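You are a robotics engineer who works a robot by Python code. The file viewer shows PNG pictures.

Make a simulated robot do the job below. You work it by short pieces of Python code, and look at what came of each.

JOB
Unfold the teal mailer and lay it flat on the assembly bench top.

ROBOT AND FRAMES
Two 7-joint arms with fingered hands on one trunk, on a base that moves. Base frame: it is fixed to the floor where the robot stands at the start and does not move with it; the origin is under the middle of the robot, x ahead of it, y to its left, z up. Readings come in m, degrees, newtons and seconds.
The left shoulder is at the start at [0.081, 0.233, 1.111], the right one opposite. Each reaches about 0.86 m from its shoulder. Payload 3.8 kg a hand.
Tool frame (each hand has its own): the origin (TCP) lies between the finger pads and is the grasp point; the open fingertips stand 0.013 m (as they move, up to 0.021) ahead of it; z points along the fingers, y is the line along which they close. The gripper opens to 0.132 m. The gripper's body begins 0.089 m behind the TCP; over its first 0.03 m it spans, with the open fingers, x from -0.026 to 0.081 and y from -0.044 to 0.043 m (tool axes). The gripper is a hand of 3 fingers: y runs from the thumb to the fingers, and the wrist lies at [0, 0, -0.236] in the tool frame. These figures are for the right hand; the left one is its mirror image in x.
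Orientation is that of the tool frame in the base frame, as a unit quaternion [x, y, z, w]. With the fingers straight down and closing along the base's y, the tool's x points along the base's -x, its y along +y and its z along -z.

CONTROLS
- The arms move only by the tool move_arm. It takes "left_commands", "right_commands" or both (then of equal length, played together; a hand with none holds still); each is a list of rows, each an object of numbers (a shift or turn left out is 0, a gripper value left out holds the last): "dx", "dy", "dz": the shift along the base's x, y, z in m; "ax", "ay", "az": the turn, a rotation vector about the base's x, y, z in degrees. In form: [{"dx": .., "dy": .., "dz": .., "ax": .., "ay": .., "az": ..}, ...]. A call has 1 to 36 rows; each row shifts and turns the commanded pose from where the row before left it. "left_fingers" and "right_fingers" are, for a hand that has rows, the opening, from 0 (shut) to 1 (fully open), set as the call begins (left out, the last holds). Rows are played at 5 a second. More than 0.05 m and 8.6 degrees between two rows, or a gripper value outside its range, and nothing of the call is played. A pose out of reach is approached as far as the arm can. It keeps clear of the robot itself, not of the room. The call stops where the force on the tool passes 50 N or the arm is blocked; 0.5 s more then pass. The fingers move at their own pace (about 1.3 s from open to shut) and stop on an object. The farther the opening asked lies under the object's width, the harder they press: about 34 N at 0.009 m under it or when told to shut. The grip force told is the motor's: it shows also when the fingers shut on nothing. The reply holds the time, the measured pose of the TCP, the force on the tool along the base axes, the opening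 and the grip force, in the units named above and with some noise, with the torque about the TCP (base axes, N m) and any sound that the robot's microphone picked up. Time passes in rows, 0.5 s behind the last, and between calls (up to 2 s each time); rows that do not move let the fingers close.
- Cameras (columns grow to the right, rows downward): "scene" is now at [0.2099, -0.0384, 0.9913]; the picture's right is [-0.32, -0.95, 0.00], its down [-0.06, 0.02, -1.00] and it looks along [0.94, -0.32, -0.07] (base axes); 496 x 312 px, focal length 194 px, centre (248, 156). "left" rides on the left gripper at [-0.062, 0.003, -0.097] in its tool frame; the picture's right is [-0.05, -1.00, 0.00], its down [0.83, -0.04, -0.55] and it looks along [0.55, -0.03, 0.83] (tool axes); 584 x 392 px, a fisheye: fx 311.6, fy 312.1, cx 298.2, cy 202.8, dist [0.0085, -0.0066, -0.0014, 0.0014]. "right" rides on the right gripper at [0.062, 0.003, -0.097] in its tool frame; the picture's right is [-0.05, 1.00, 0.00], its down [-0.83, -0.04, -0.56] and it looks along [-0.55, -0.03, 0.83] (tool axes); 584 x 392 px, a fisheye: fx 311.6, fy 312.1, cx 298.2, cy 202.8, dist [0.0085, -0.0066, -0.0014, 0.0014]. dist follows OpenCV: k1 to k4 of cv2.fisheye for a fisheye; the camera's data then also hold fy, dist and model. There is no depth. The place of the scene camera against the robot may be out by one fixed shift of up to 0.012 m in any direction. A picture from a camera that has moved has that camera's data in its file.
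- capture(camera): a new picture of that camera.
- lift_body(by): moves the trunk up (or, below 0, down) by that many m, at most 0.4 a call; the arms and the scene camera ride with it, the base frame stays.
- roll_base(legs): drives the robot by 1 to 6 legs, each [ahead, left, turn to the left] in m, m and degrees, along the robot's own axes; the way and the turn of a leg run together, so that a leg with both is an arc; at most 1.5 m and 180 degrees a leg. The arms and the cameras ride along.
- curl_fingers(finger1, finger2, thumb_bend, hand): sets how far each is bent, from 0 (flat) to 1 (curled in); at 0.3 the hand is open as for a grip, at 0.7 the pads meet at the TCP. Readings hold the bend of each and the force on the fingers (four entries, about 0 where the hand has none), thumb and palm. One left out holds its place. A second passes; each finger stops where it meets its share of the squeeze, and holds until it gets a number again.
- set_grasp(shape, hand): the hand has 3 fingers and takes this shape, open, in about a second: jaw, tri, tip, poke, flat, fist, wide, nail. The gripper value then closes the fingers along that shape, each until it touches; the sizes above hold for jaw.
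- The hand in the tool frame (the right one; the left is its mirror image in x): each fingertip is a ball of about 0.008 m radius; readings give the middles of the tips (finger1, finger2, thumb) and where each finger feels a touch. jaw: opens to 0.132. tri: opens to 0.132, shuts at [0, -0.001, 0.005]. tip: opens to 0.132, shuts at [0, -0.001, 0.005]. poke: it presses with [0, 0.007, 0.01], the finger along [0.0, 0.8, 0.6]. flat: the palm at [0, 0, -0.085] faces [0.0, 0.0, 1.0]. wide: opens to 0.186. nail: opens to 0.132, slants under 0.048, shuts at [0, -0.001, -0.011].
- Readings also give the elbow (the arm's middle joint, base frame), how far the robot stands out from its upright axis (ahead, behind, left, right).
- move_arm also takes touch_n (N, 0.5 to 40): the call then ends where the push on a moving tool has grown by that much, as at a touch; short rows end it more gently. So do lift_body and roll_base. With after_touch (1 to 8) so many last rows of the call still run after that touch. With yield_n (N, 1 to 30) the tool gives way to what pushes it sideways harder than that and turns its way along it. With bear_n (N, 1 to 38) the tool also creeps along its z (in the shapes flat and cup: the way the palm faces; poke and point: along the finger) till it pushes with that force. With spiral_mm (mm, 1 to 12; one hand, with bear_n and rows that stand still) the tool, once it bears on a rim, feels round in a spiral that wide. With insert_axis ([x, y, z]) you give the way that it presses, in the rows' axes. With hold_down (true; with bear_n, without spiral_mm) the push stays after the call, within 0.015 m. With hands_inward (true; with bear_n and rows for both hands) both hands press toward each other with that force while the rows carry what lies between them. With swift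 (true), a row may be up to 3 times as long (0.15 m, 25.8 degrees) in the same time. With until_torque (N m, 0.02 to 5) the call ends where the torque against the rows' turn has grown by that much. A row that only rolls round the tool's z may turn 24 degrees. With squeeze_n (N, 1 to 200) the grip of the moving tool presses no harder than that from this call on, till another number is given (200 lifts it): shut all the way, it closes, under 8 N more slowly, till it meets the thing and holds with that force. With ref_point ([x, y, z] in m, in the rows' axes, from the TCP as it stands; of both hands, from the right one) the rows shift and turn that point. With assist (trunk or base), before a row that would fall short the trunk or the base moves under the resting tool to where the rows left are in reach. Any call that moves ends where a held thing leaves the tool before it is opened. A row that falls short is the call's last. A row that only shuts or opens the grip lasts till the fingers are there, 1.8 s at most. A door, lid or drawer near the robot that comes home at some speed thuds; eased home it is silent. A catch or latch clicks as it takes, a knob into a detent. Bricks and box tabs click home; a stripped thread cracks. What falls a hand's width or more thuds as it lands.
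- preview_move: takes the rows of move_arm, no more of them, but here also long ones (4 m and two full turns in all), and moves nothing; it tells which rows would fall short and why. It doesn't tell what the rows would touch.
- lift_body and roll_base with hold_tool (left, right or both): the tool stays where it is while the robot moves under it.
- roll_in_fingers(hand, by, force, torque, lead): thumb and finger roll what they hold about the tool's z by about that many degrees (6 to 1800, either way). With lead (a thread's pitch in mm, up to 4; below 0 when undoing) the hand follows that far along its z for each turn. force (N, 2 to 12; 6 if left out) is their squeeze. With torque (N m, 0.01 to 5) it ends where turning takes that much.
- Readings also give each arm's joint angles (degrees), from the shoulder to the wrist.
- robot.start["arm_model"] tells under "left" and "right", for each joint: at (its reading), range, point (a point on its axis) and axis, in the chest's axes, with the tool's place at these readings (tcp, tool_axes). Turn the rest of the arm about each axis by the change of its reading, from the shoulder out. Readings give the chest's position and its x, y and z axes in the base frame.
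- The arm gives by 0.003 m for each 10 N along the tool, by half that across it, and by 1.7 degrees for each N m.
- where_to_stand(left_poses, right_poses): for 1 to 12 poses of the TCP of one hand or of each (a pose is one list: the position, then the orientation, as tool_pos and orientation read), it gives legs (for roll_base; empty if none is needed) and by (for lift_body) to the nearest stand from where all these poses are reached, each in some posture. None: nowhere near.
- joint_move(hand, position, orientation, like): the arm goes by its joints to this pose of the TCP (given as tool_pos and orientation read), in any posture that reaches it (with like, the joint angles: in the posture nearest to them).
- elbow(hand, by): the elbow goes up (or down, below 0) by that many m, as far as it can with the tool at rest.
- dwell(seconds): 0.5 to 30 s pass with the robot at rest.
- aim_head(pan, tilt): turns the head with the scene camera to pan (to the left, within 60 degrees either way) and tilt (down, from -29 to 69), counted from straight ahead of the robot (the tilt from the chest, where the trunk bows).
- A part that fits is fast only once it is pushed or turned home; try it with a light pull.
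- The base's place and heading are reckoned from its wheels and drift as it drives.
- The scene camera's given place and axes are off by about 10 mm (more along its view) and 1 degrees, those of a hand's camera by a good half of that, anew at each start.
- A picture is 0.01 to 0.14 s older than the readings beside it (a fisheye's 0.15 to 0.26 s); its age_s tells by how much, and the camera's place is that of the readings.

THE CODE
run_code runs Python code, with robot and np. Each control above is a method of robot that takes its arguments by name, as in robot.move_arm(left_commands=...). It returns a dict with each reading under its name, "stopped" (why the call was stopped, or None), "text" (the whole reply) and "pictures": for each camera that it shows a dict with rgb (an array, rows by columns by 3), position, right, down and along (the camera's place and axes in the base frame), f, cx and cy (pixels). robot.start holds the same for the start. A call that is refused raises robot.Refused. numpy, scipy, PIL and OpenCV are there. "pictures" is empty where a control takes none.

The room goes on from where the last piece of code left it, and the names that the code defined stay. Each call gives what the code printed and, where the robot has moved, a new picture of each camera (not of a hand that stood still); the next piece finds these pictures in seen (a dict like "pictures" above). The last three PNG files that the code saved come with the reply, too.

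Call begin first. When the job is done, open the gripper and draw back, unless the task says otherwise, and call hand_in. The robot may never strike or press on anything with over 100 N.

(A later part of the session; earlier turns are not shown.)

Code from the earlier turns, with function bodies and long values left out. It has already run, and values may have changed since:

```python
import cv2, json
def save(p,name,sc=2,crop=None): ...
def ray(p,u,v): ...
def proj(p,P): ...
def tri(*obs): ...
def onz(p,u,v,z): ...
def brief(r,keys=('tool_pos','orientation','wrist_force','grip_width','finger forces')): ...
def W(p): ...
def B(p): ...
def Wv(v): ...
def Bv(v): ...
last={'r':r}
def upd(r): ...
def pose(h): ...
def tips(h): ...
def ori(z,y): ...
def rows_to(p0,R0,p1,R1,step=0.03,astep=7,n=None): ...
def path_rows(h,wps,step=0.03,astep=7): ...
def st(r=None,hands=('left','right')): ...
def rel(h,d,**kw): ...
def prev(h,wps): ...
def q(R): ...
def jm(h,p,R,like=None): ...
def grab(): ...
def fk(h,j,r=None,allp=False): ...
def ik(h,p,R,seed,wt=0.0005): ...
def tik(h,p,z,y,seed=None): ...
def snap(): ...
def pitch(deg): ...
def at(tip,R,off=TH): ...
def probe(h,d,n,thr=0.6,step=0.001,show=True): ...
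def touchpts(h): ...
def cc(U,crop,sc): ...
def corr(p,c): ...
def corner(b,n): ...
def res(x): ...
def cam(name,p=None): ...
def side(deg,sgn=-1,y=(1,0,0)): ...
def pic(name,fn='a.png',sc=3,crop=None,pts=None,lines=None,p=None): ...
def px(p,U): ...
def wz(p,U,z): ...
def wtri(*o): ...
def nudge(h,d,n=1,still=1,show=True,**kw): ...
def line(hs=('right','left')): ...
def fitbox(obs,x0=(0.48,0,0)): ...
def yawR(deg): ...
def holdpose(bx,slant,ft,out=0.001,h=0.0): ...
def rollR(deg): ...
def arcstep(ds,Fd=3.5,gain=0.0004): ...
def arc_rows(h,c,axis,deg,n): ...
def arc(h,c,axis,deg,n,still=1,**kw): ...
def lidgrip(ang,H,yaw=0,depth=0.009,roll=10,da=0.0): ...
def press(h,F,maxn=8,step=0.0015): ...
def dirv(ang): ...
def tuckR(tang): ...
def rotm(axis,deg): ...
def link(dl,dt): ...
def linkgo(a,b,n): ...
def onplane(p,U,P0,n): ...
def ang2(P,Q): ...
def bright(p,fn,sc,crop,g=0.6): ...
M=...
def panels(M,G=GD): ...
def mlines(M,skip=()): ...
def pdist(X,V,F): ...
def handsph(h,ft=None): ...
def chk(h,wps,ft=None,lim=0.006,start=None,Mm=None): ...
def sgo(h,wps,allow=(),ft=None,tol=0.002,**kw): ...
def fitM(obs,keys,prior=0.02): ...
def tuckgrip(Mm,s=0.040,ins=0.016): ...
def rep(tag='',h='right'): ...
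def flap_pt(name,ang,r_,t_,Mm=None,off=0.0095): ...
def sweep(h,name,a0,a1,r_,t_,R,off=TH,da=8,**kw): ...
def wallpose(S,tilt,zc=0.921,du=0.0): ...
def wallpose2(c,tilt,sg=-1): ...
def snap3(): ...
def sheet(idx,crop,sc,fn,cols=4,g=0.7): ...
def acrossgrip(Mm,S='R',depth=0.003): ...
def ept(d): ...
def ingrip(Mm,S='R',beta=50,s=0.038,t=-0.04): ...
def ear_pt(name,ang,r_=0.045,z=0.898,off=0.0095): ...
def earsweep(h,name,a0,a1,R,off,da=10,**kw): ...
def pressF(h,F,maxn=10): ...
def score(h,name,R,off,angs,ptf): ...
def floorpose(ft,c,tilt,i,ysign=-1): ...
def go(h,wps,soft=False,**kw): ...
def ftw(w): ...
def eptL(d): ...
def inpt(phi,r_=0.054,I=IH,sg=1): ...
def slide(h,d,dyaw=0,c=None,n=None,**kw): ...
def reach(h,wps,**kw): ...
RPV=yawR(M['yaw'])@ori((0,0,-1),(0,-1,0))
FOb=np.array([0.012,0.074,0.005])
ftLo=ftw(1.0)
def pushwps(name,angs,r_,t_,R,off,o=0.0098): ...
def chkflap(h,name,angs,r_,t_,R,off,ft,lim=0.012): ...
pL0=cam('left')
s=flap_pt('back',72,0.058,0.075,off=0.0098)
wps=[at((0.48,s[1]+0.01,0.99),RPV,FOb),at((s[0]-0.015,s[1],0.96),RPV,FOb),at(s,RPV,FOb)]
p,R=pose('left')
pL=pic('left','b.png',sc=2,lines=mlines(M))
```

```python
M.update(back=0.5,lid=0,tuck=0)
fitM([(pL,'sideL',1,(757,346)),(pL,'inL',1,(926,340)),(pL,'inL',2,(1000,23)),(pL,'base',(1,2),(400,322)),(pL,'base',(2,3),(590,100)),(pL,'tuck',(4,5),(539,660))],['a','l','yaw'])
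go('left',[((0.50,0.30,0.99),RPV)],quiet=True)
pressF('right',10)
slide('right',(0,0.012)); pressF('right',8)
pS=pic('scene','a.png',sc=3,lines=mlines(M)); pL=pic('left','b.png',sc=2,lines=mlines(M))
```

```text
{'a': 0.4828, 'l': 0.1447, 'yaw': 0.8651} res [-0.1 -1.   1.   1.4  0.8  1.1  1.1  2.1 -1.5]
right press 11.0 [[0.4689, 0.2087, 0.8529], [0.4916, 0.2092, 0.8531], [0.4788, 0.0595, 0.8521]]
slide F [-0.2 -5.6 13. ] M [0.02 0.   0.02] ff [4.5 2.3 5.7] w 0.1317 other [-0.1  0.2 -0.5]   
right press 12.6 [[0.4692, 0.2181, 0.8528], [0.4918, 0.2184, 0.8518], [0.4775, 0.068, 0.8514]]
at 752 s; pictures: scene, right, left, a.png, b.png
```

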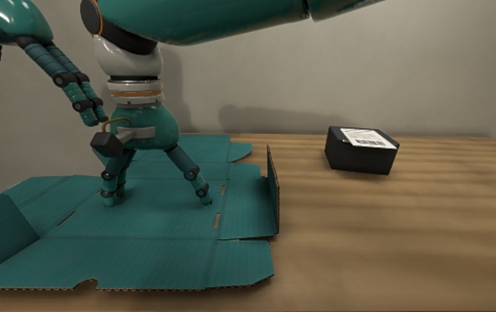

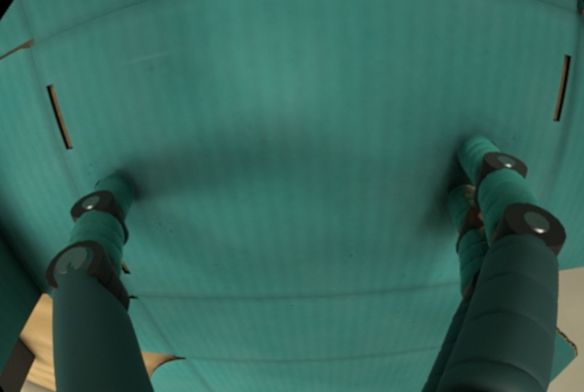

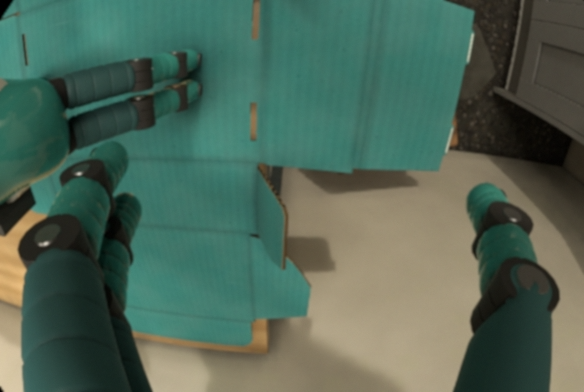

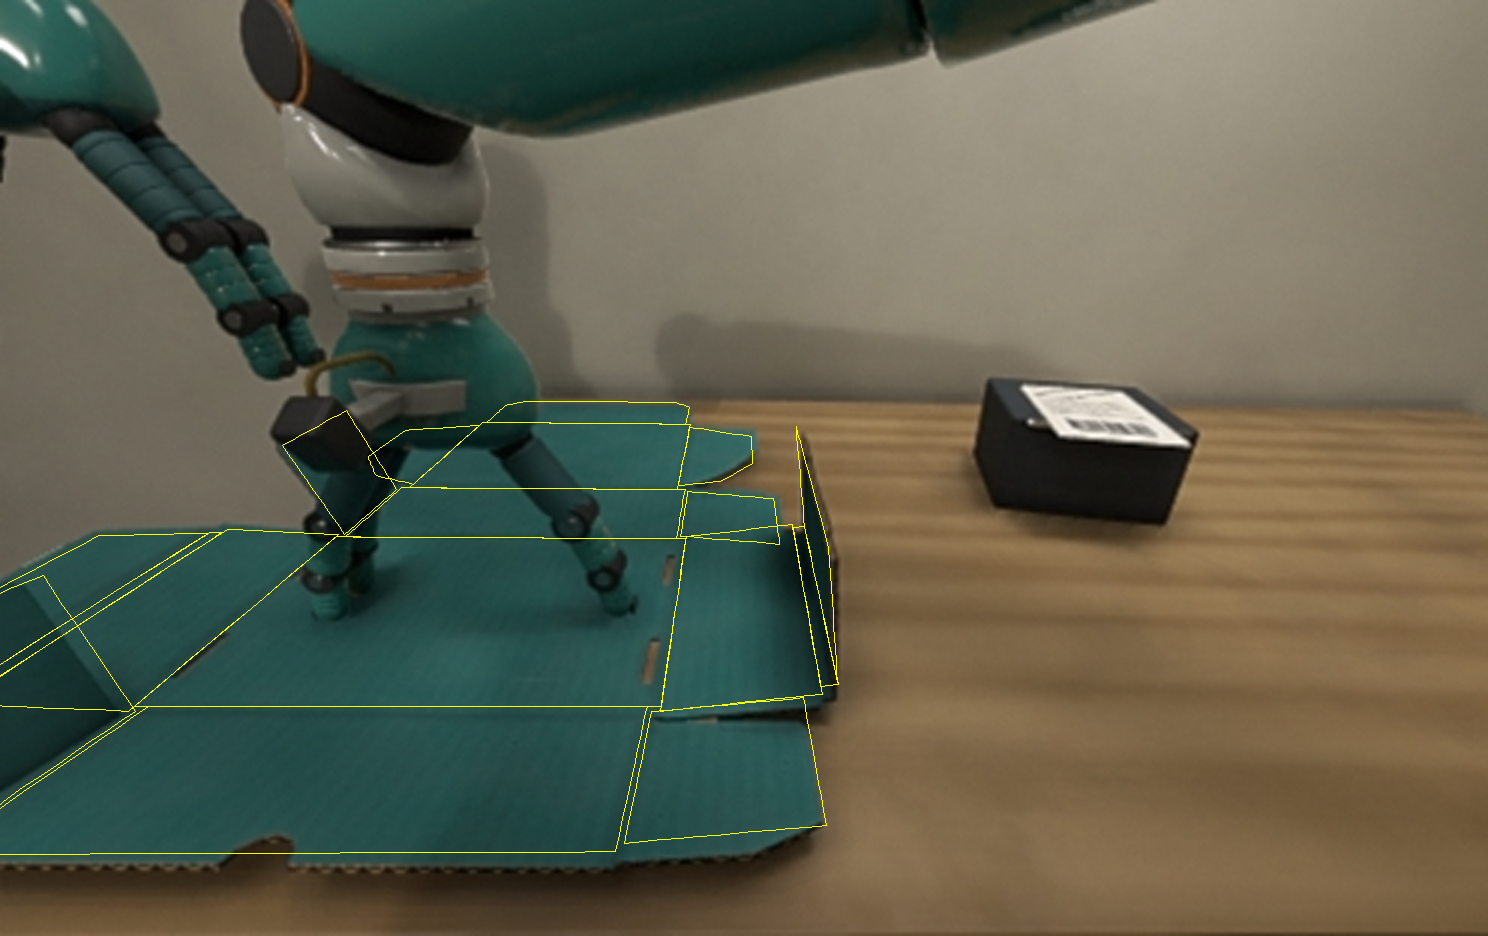

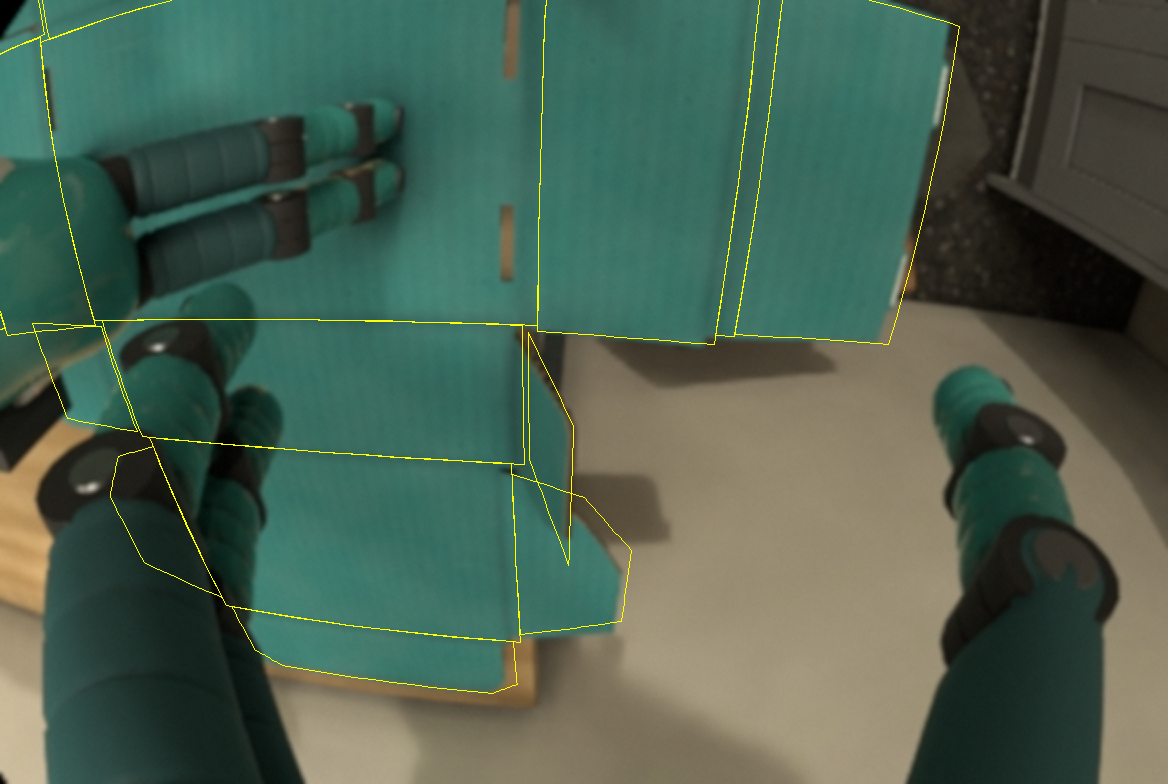

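```python
M['l']-=0.0035
slide('right',(0,0.009)); pressF('right',8); M['l']-=0.001
pL=pic('left','c.png',sc=2,lines=mlines(M))
FOc=np.array([0,0.074,0.005])
chkflap('left','eBL',(72,40,0,-20),0.048,0.0,RPV,FOc,ftLo)
s=flap_pt('eBL',72,0.048,0,off=0.022)
wps=[at((s[0],s[1],0.99),RPV,FOc),at(s,RPV,FOc)]
print(chk('left',wps,lim=0.015)); reach('left',wps+pushwps('eBL',(30,-20),0.048,0,RPV,FOc))
sgo('left',wps,quiet=True,step=0.02)
FR=[]
for a in (70,55,40,25,10,0,-10,-17):
    go('left',pushwps('eBL',(a,),0.048,0,RPV,FOc),step=0.006,quiet=True); rep(str(a),'left'); snap3()
    if max(last['r']['left_finger forces'])>3: break
go('left',pushwps('eBL',(5,20),0.048,0,RPV,FOc)+[at(flap_pt('eBL',20,0.048,0)+[0,0.0,0.04],RPV,FOc)],step=0.008,quiet=True)
M['eBL']=0
sheet(2,(0,0,330,392),1.0,'a.png',cols=4); pL=pic('left','b.png',sc=2,lines=mlines(M))
```

```text
slide F [ 0.7 -2.9 11.3] M [-0.16 -0.01 -0.01] ff [2.3 2.2 6. ] w 0.1314 other [-0.4  0.2  0.9]   
right press 9.6 [[0.4677, 0.2315, 0.8531], [0.4913, 0.2302, 0.8533], [0.4789, 0.0805, 0.8542]]
72 {'eBL': (0.0003, 'tip1', 'wp0 1.00')}
40 {'eBL': (0.0002, 'tip1', 'wp0 1.00')}
0 {'eBL': (0.0002, 'tip1', 'wp0 1.00'), 'bench': (0.0036, 'tip0', 'wp0 1.00')}
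-20 {'sideL': (0.0119, 'f0.2', 'wp0 1.00'), 'eBL': (0.0002, 'tip1', 'wp0 1.00'), 'bench': (-0.0134, 'tip0', 'wp0 1.00')}
{'other': (0.0101, 'tip0', 'wp0 0.06'), 'eBL': (0.0119, 'tip0', 'wp1 1.00')}
70 F [-1.   1.1  0.9] M [-0.01 -0.03 -0.02] ff [0.1 0.  0.1] w 0.1317 other [ 0.9 -2.6 11.6]   
55 F [-0.7 -0.6  0.4] M [0.01 0.02 0.  ] ff [0.1 0.1 0. ] w 0.1317 other [-0.4 -0.9  9.7]   
40 F [ 0.2 -0.1 -0.1] M [-0.04  0.01 -0.01] ff [0.1 0.5 0.1] w 0.1317 other [ 1.2 -1.  10. ]   
25 F [-0.3  0.4 -0.2] M [-0.04  0.01  0.02] ff [0.2 0.4 0. ] w 0.1317 other [-0.5 -1.1 11.3]   
10 F [ 0.3 -0.6  1.1] M [-0.01 -0.03 -0.02] ff [0.1 0.4 0. ] w 0.1317 other [ 1.6 -1.5 11.1]   
0 F [ 0.8 -0.  -0.3] M [-0.02 -0.02  0.  ] ff [0.1 0.5 0.1] w 0.1317 other [ 0.3 -1.6 11. ]   
-10 F [ 0.5 -0.7 -0.2] M [-0.02  0.04  0.  ] ff [0.1 0.3 0. ] w 0.1317 other [ 0.7 -0.1  9.9]   
-17 F [-0.2  0.7  1.3] M [-0.01 -0.   -0.01] ff [0.1 0.3 0. ] w 0.1313 other [ 0.5 -1.1 10.4]
at 766 s; pictures: scene, right, left, c.png, a.png, b.png
```

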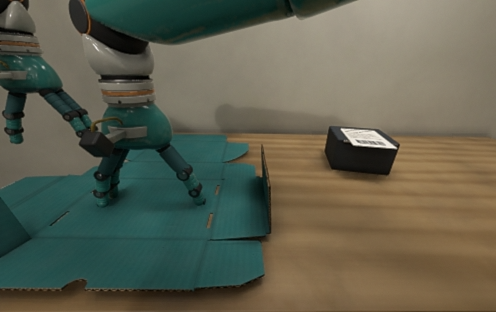

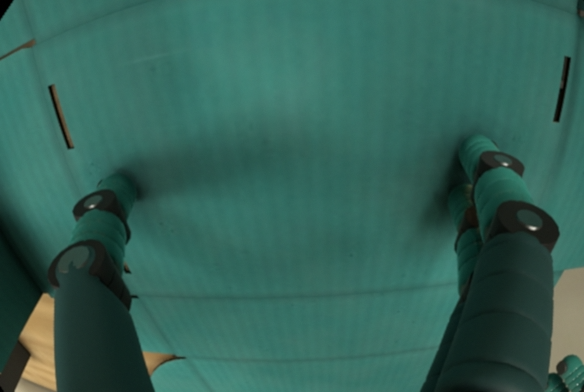

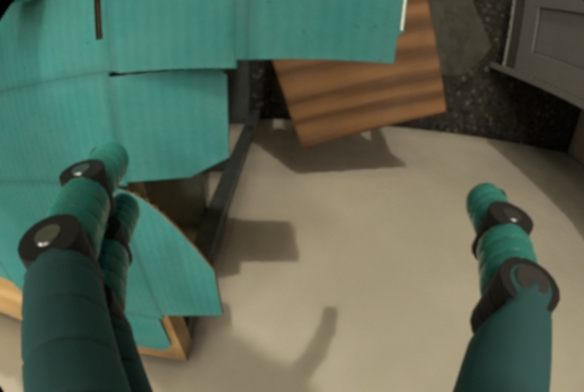

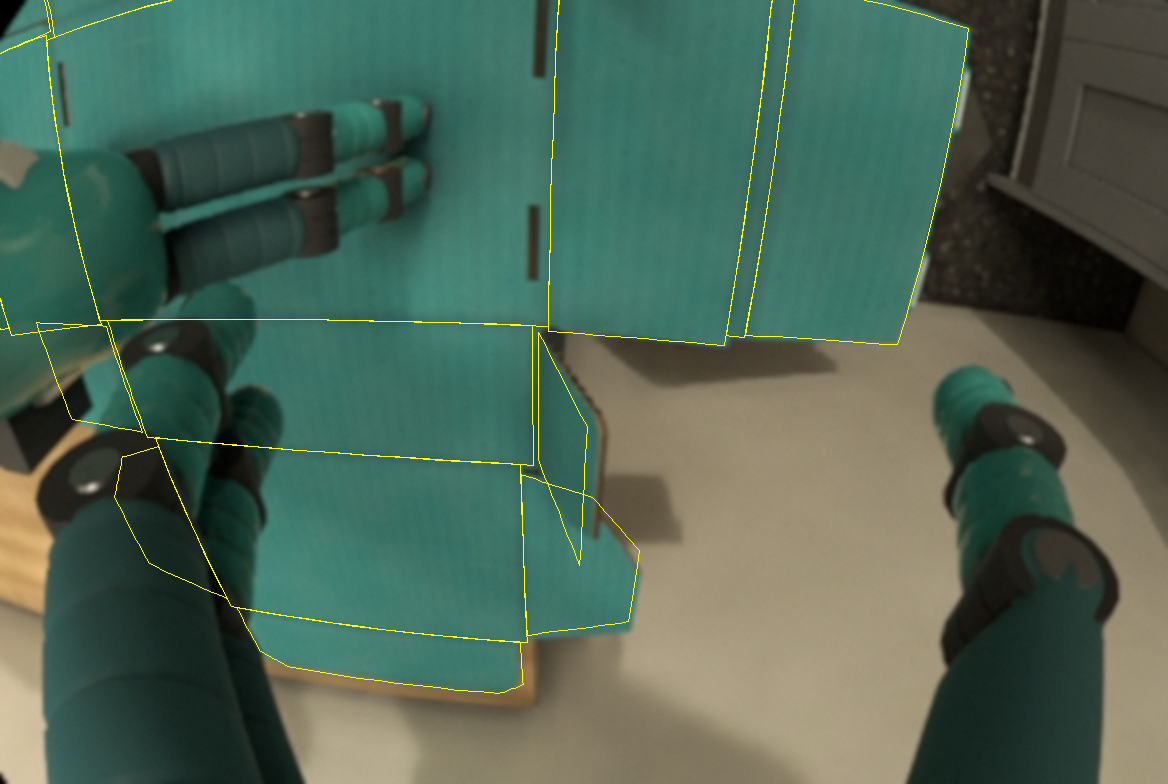

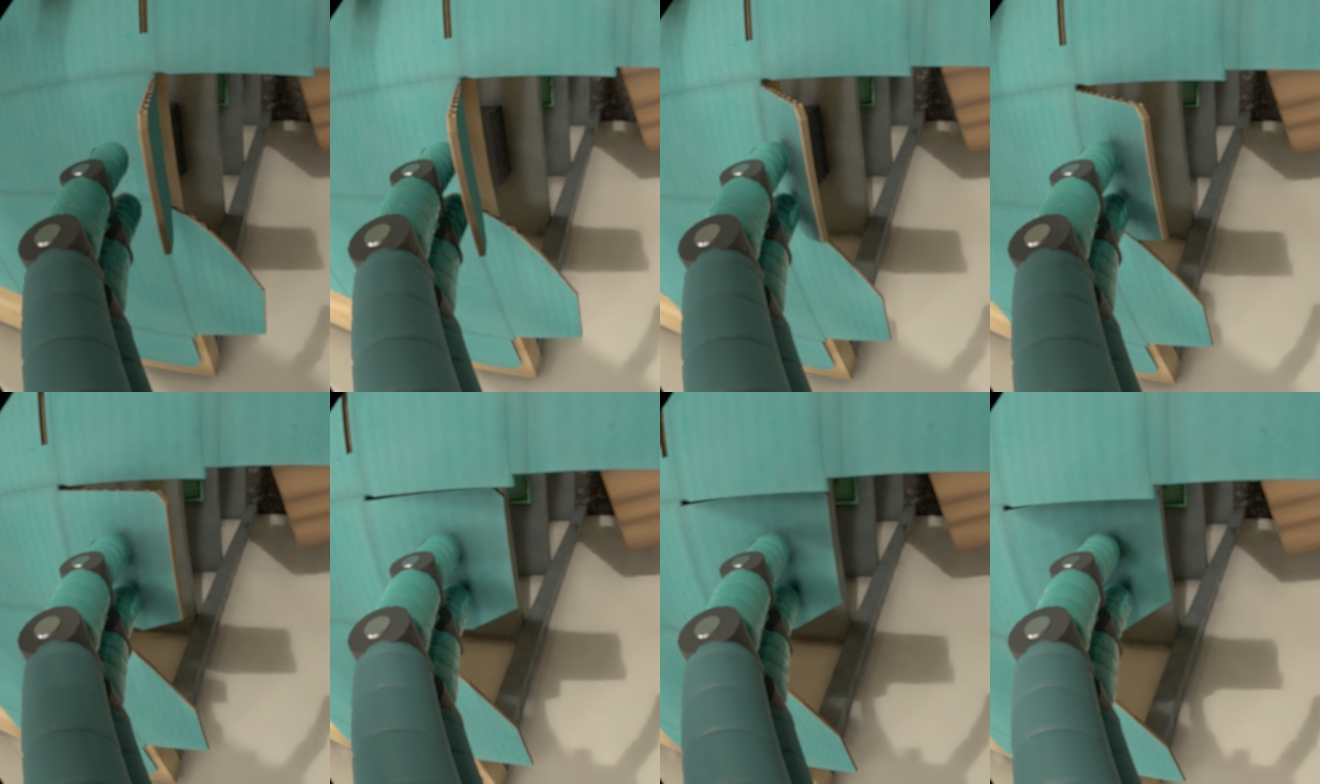

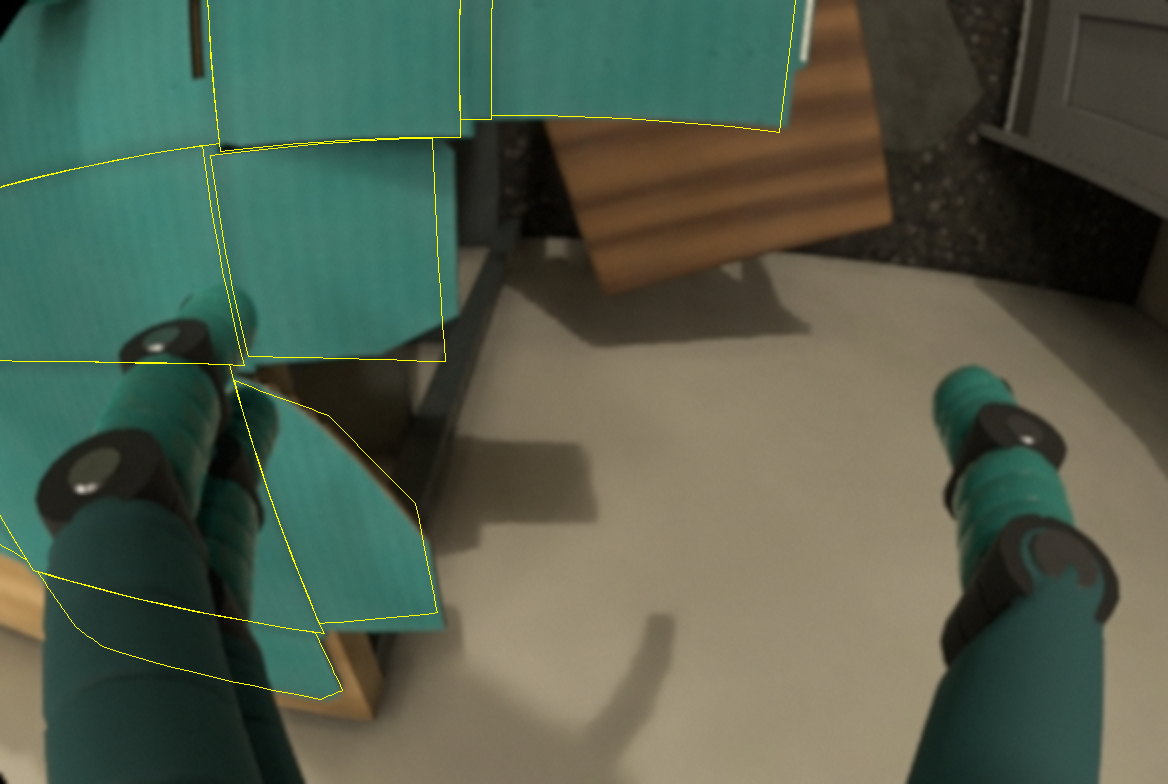

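```python
M['l']+=0.003
upd(robot.aim_head(pan=30,tilt=32))
Mf=dict(M); s=flap_pt('eFL',73,0.048,0,off=0.022)
p,R=pose('left')
wps=[((p[0],p[1],0.985),RPV),at((s[0],s[1]+0.03,0.98),RPV,FOc),at((s[0],s[1],0.97),RPV,FOc),at(s,RPV,FOc)]
print(chk('left',wps,lim=0.015)); reach('left',wps+pushwps('eFL',(30,-20),0.048,0,RPV,FOc))
sgo('left',wps,quiet=True,step=0.02)
pS=pic('scene','c.png',sc=3,lines=mlines(M))
FR=[]
for a,fr in ((70,9),(55,8),(40,7),(25,5),(10,4),(0,4),(-10,4),(-17,4)):
    M['front']=fr
    go('left',pushwps('eFL',(a,),0.048,0,RPV,FOc),step=0.006,quiet=True); rep(str(a),'left'); snap3()
    if max(last['r']['left_finger forces'])>3: break
M['front']=9
go('left',pushwps('eFL',(5,20),0.048,0,RPV,FOc)+[at(flap_pt('eFL',20,0.048,0)+[0,0.0,0.05],RPV,FOc)],step=0.008,quiet=True)
M['eFL']=0
sheet(0,(0,100,300,312),1.15,'a.png',cols=4); pS=pic('scene','b.png',sc=3,lines=mlines(M))
```

```text
{'eFL': (0.0113, 'tip0', 'wp3 1.00')}
70 F [ 0.7 -0.4  0.1] M [ 0.02  0.02 -0.01] ff [0. 0. 0.] w 0.1316 other [ 0.6  0.  11.3]   
55 F [-0.  -0.4 -0.2] M [ 0.01  0.   -0.02] ff [0.2 0.  0. ] w 0.1316 other [ 1.1  0.8 10.6]   
40 F [-0.1 -0.4  0.2] M [-0.01 -0.02  0.03] ff [0.5 0.  0. ] w 0.1317 other [ 1.2 -0.4 10.8]   
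25 F [ 0.8 -0.9 -0.3] M [-0.03  0.04  0.03] ff [0.5 0.  0.1] w 0.1317 other [ 1.9 -1.2 10.1]   
10 F [ 0.4 -0.7  0.4] M [-0.04  0.01  0.02] ff [0.4 0.  0. ] w 0.1317 other [ 0.2 -1.8 11.7]   
0 F [ 0.6 -0.6  0.9] M [-0.07  0.02  0.01] ff [0.4 0.  0.1] w 0.1315 other [ 1.  -1.1 10.7]   
-10 F [-0.6 -0.2  0.2] M [-0.05  0.01  0.  ] ff [0.5 0.  0.1] w 0.1315 other [ 0.1 -1.9 12.4]   
-17 F [-0.6  0.7  0.5] M [-0.02  0.02  0.  ] ff [0.4 0.  0. ] w 0.1317 other [-0.5 -0.7 11.3]
at 783 s; pictures: scene, left, c.png, a.png, b.png
```

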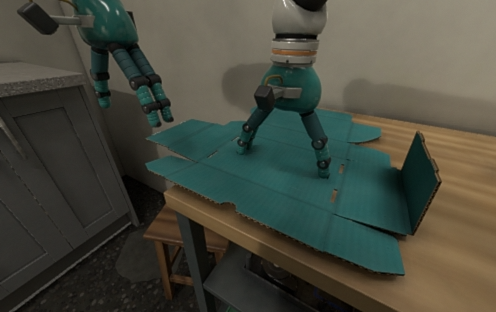

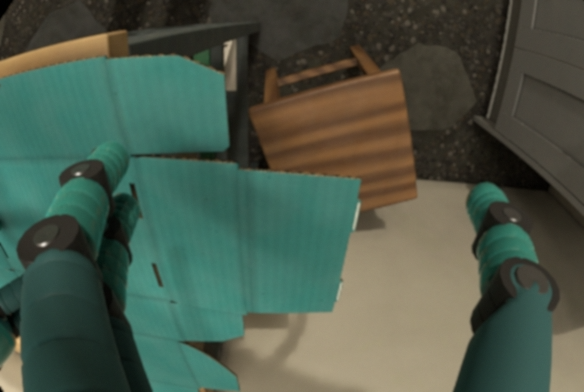

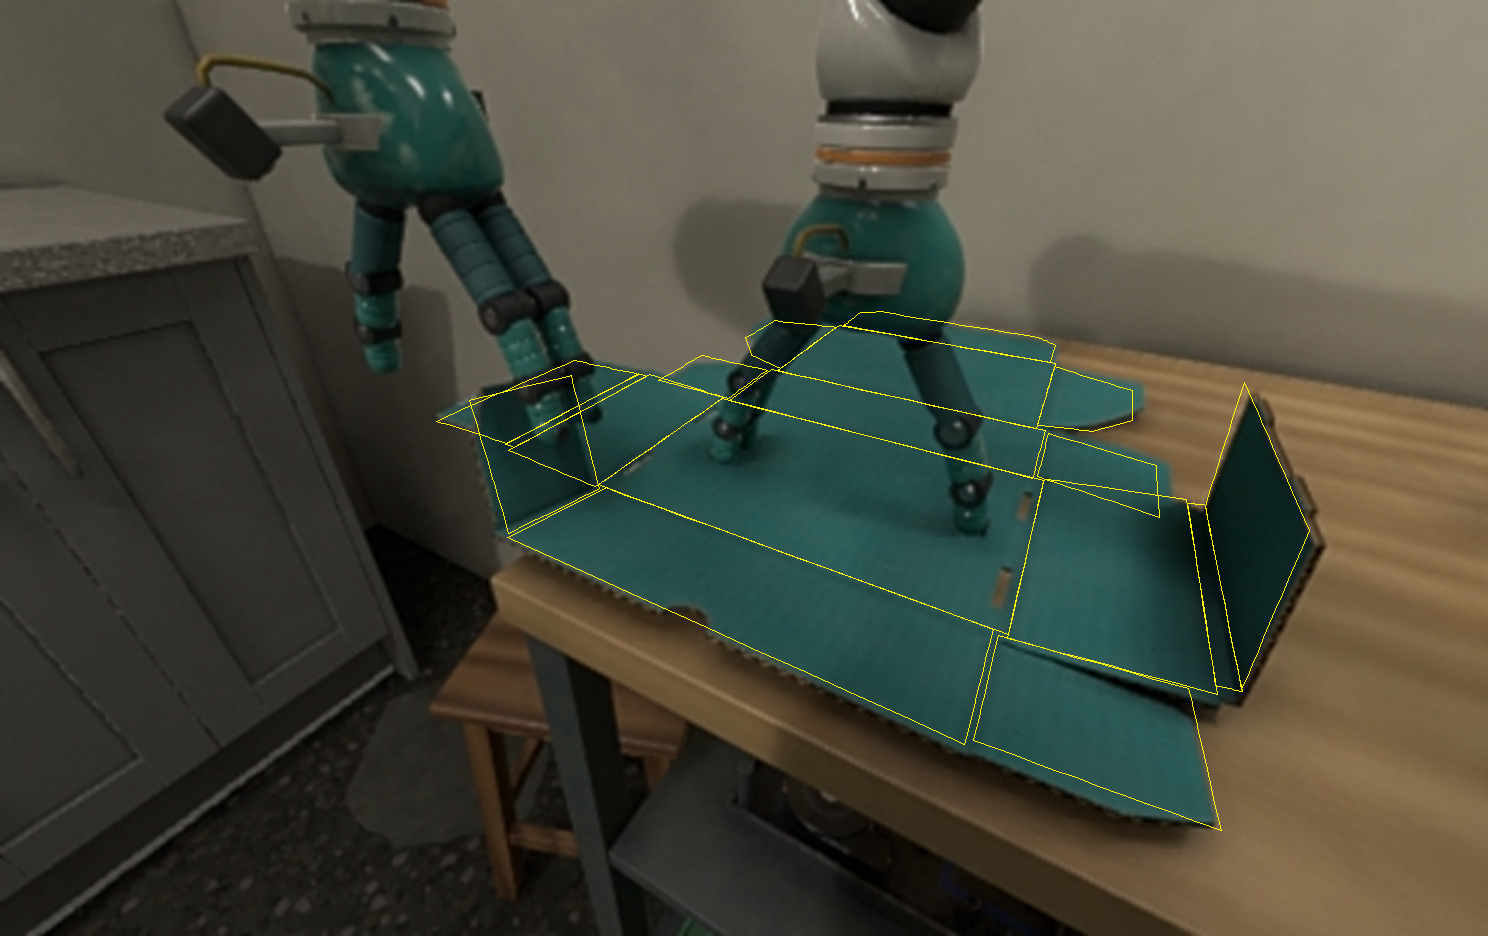

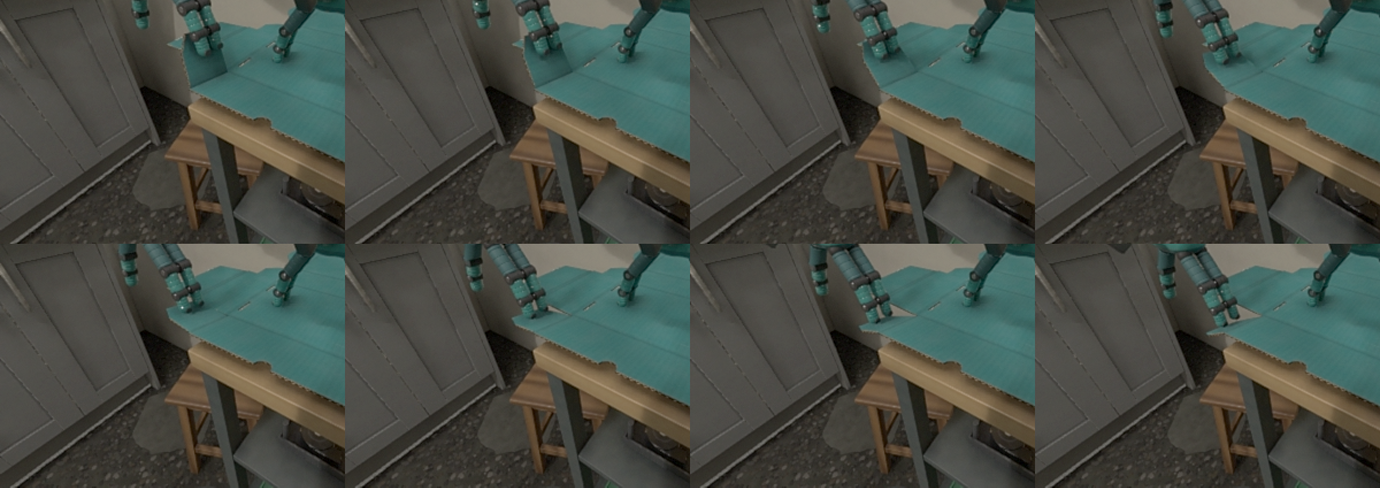

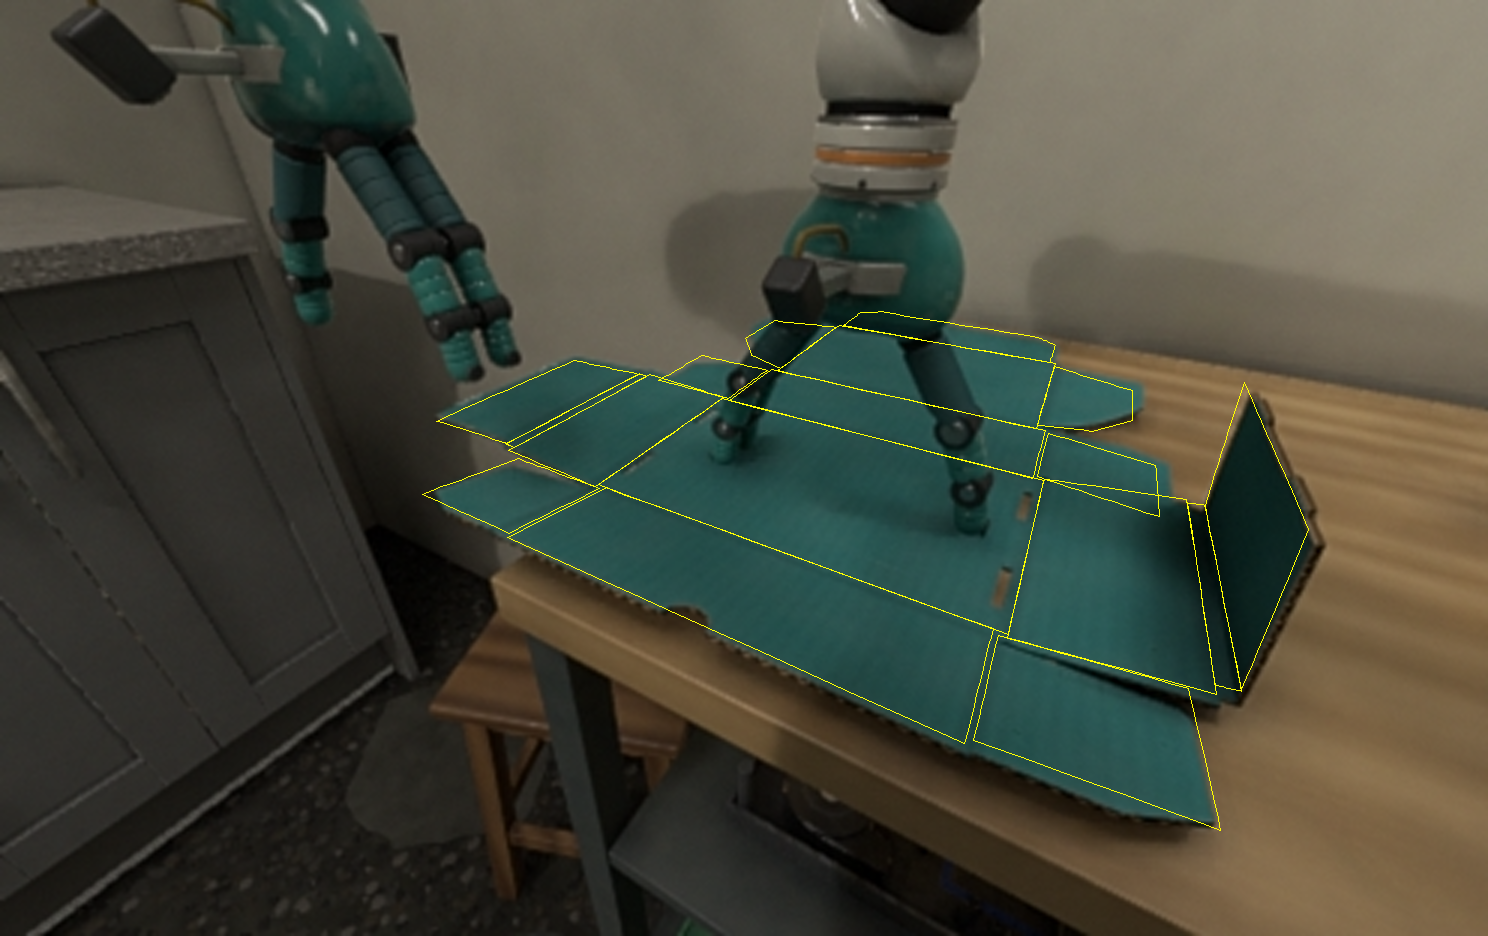

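```python
M['a']=0.48
sgo('left',[((0.42,0.43,1.0),RPV)],quiet=True)
upd(robot.aim_head(pan=15,tilt=35))
def boxgap(Mm):
    import itertools
    Bx=np.array([(0.58,-0.185),(0.701,-0.206),(0.679,-0.323),(0.56,-0.30)]);best=(9,'')
    for k,(V,F) in panels(Mm).items():
        X=np.vstack([np.linspace(V[i],V[(i+1)%len(V)],20) for i in range(len(V))])[:,:2]
        d=min(-cv2.pointPolygonTest((Bx*1000).astype(np.float32),tuple(map(float,x*1000)),True)/1000 for x in X)
        if d<best[0]: best=(round(d,3),k)
    return best
for y in (0,-15,-30,-45,-60,-75,-90): print(y,boxgap(dict(M,a=0.42,l=0.188,yaw=y)))
print(boxgap(dict(M,a=0.519,l=0.2,yaw=-90)))
pressF('right',8)
slide('right',(-0.06,0.015),0); pressF('right',8)
slide('right',(0,0.008),-30,n=20); pressF('right',8)
pS=pic('scene','a.png',sc=3,lines=mlines(M)); print(last['r']['right_joint angles'],M)
```

```text
0 (0.193, 'eBR')
-15 (0.152, 'dustR')
-30 (0.102, 'dustR')
-45 (0.061, 'tuck')
-60 (0.046, 'tuck')
-75 (0.045, 'tuck')
-90 (0.068, 'tuck')
(0.028, 'tuck')
right press 11.1 [[0.4675, 0.2297, 0.8517], [0.4906, 0.2292, 0.8519], [0.4771, 0.0794, 0.852]]
slide F [ 6.7  0.1 14.1] M [-0.3  -0.01  0.12] ff [3.8 1.7 9. ] w 0.1315 other [-0.3 -0.3 -0.3]   
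right press 14.2 [[0.4109, 0.243, 0.8538], [0.4336, 0.2426, 0.8541], [0.4189, 0.0929, 0.8531]]
slide F [ 0.6 -1.8 11.7] M [-0.16  0.1   0.49] ff [2.5 2.1 7. ] w 0.1318 other [-0.3  0.1  0.3]   
right press 12.3 [[0.4406, 0.2481, 0.8523], [0.4606, 0.2365, 0.8535], [0.3779, 0.1113, 0.8521]]
[95.0, -0.9, -78.5, 57.9, 84.1, -82.1, 17.3] {'a': np.float64(0.42), 'l': np.float64(0.1872), 'yaw': -29.13, 'front': 9, 'back': 0.5, 'lid': 0, 'tuck': 0, 'dustL': 2.5772, 'dustR': -0.7048, 'sideL': 3, 'sideR': 8, 'spL': 0, 'spR': 2.2224, 'inL': -5, 'inR': 87.3237, 'eFL': 0, 'eFR': 6, 'eBL': 0, 'eBR': -5, 'z': 0.8515}
at 795 s; pictures: scene, right, left, a.png
```

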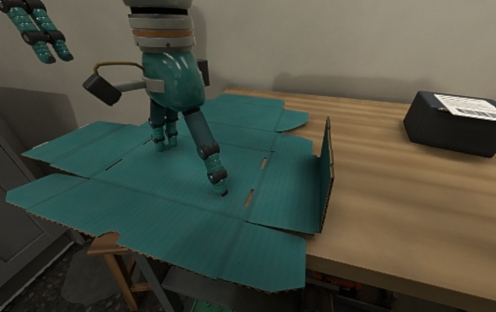

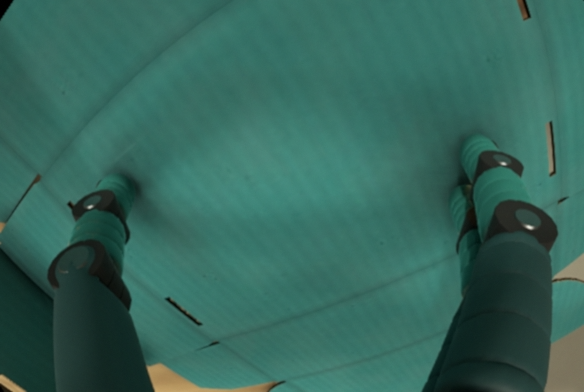

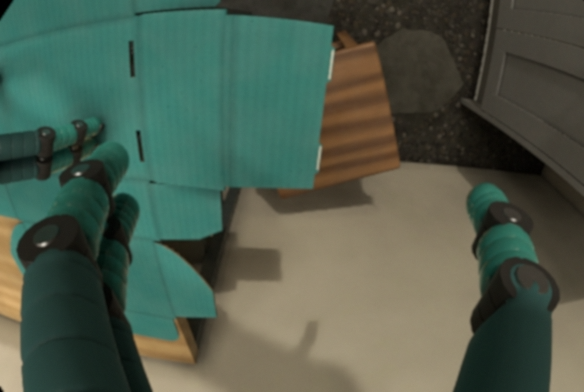

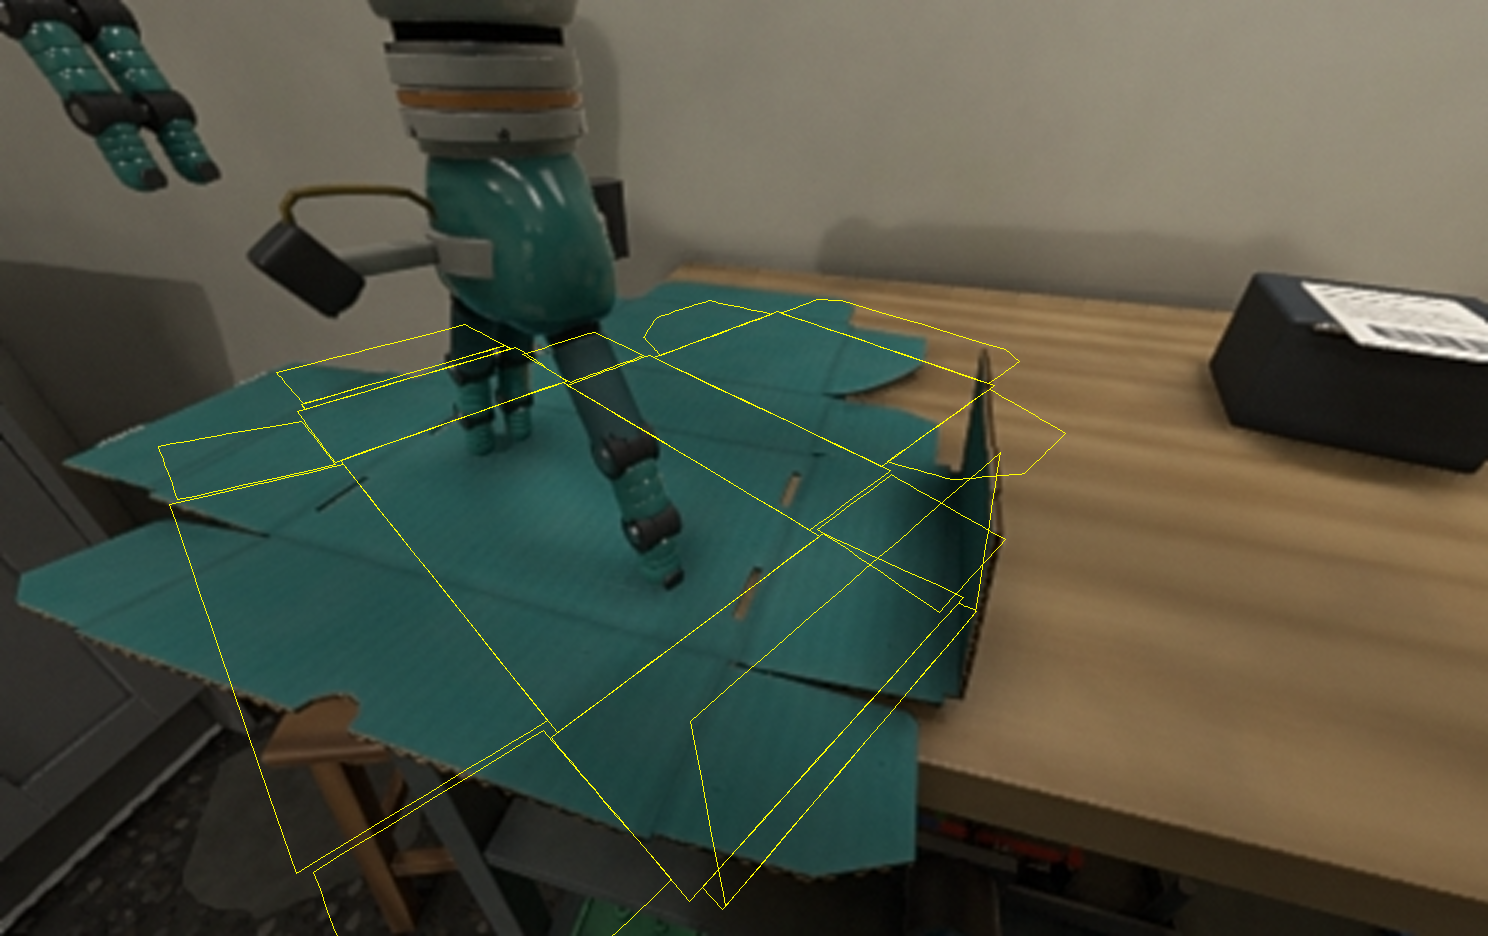

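```python
M.update(a=0.425,l=0.18,yaw=0)
pL=pic('left','b.png',sc=2)
fitM([(pS,'base',3,(262,535)),(pS,'base',0,(740,664)),(pS,'base',1,(830,454)),(pS,'inL',2,(65,462)),(pL,'inL',2,(666,53)),(pL,'inL',1,(626,377)),(pL,'sideL',2,(451,17))],['a','l','yaw'])
pressF('right',8)
slide('right',(0.391-M['a'],0.125-M['l']),0); pressF('right',8)
go('left',[((0.36,0.33,0.99),RPV)],quiet=True)
pS=pic('scene','a.png',sc=3,lines=mlines(M)); pL=pic('left','b.png',sc=2,lines=mlines(M))
```

```text
{'a': 0.4194, 'l': 0.1792, 'yaw': -2.363} res [ 5.4  1.   1.6  1.5 -3.1  4.   1.4  3.5  2.8 -1.2  0.3 -0.6  0.3  1.4]
right press 13.0 [[0.44, 0.2478, 0.853], [0.4598, 0.2359, 0.8539], [0.3768, 0.1107, 0.8527]]
slide F [ 1.5  4.1 13. ] M [-0.2   0.11  0.02] ff [2.9 1.5 8. ] w 0.1308 other [-0.1  0.3  0.7]   
right press 12.0 [[0.413, 0.1966, 0.8537], [0.4335, 0.1847, 0.8529], [0.3483, 0.0638, 0.8531]]
at 800 s; pictures: scene, right, left, a.png, b.png
```

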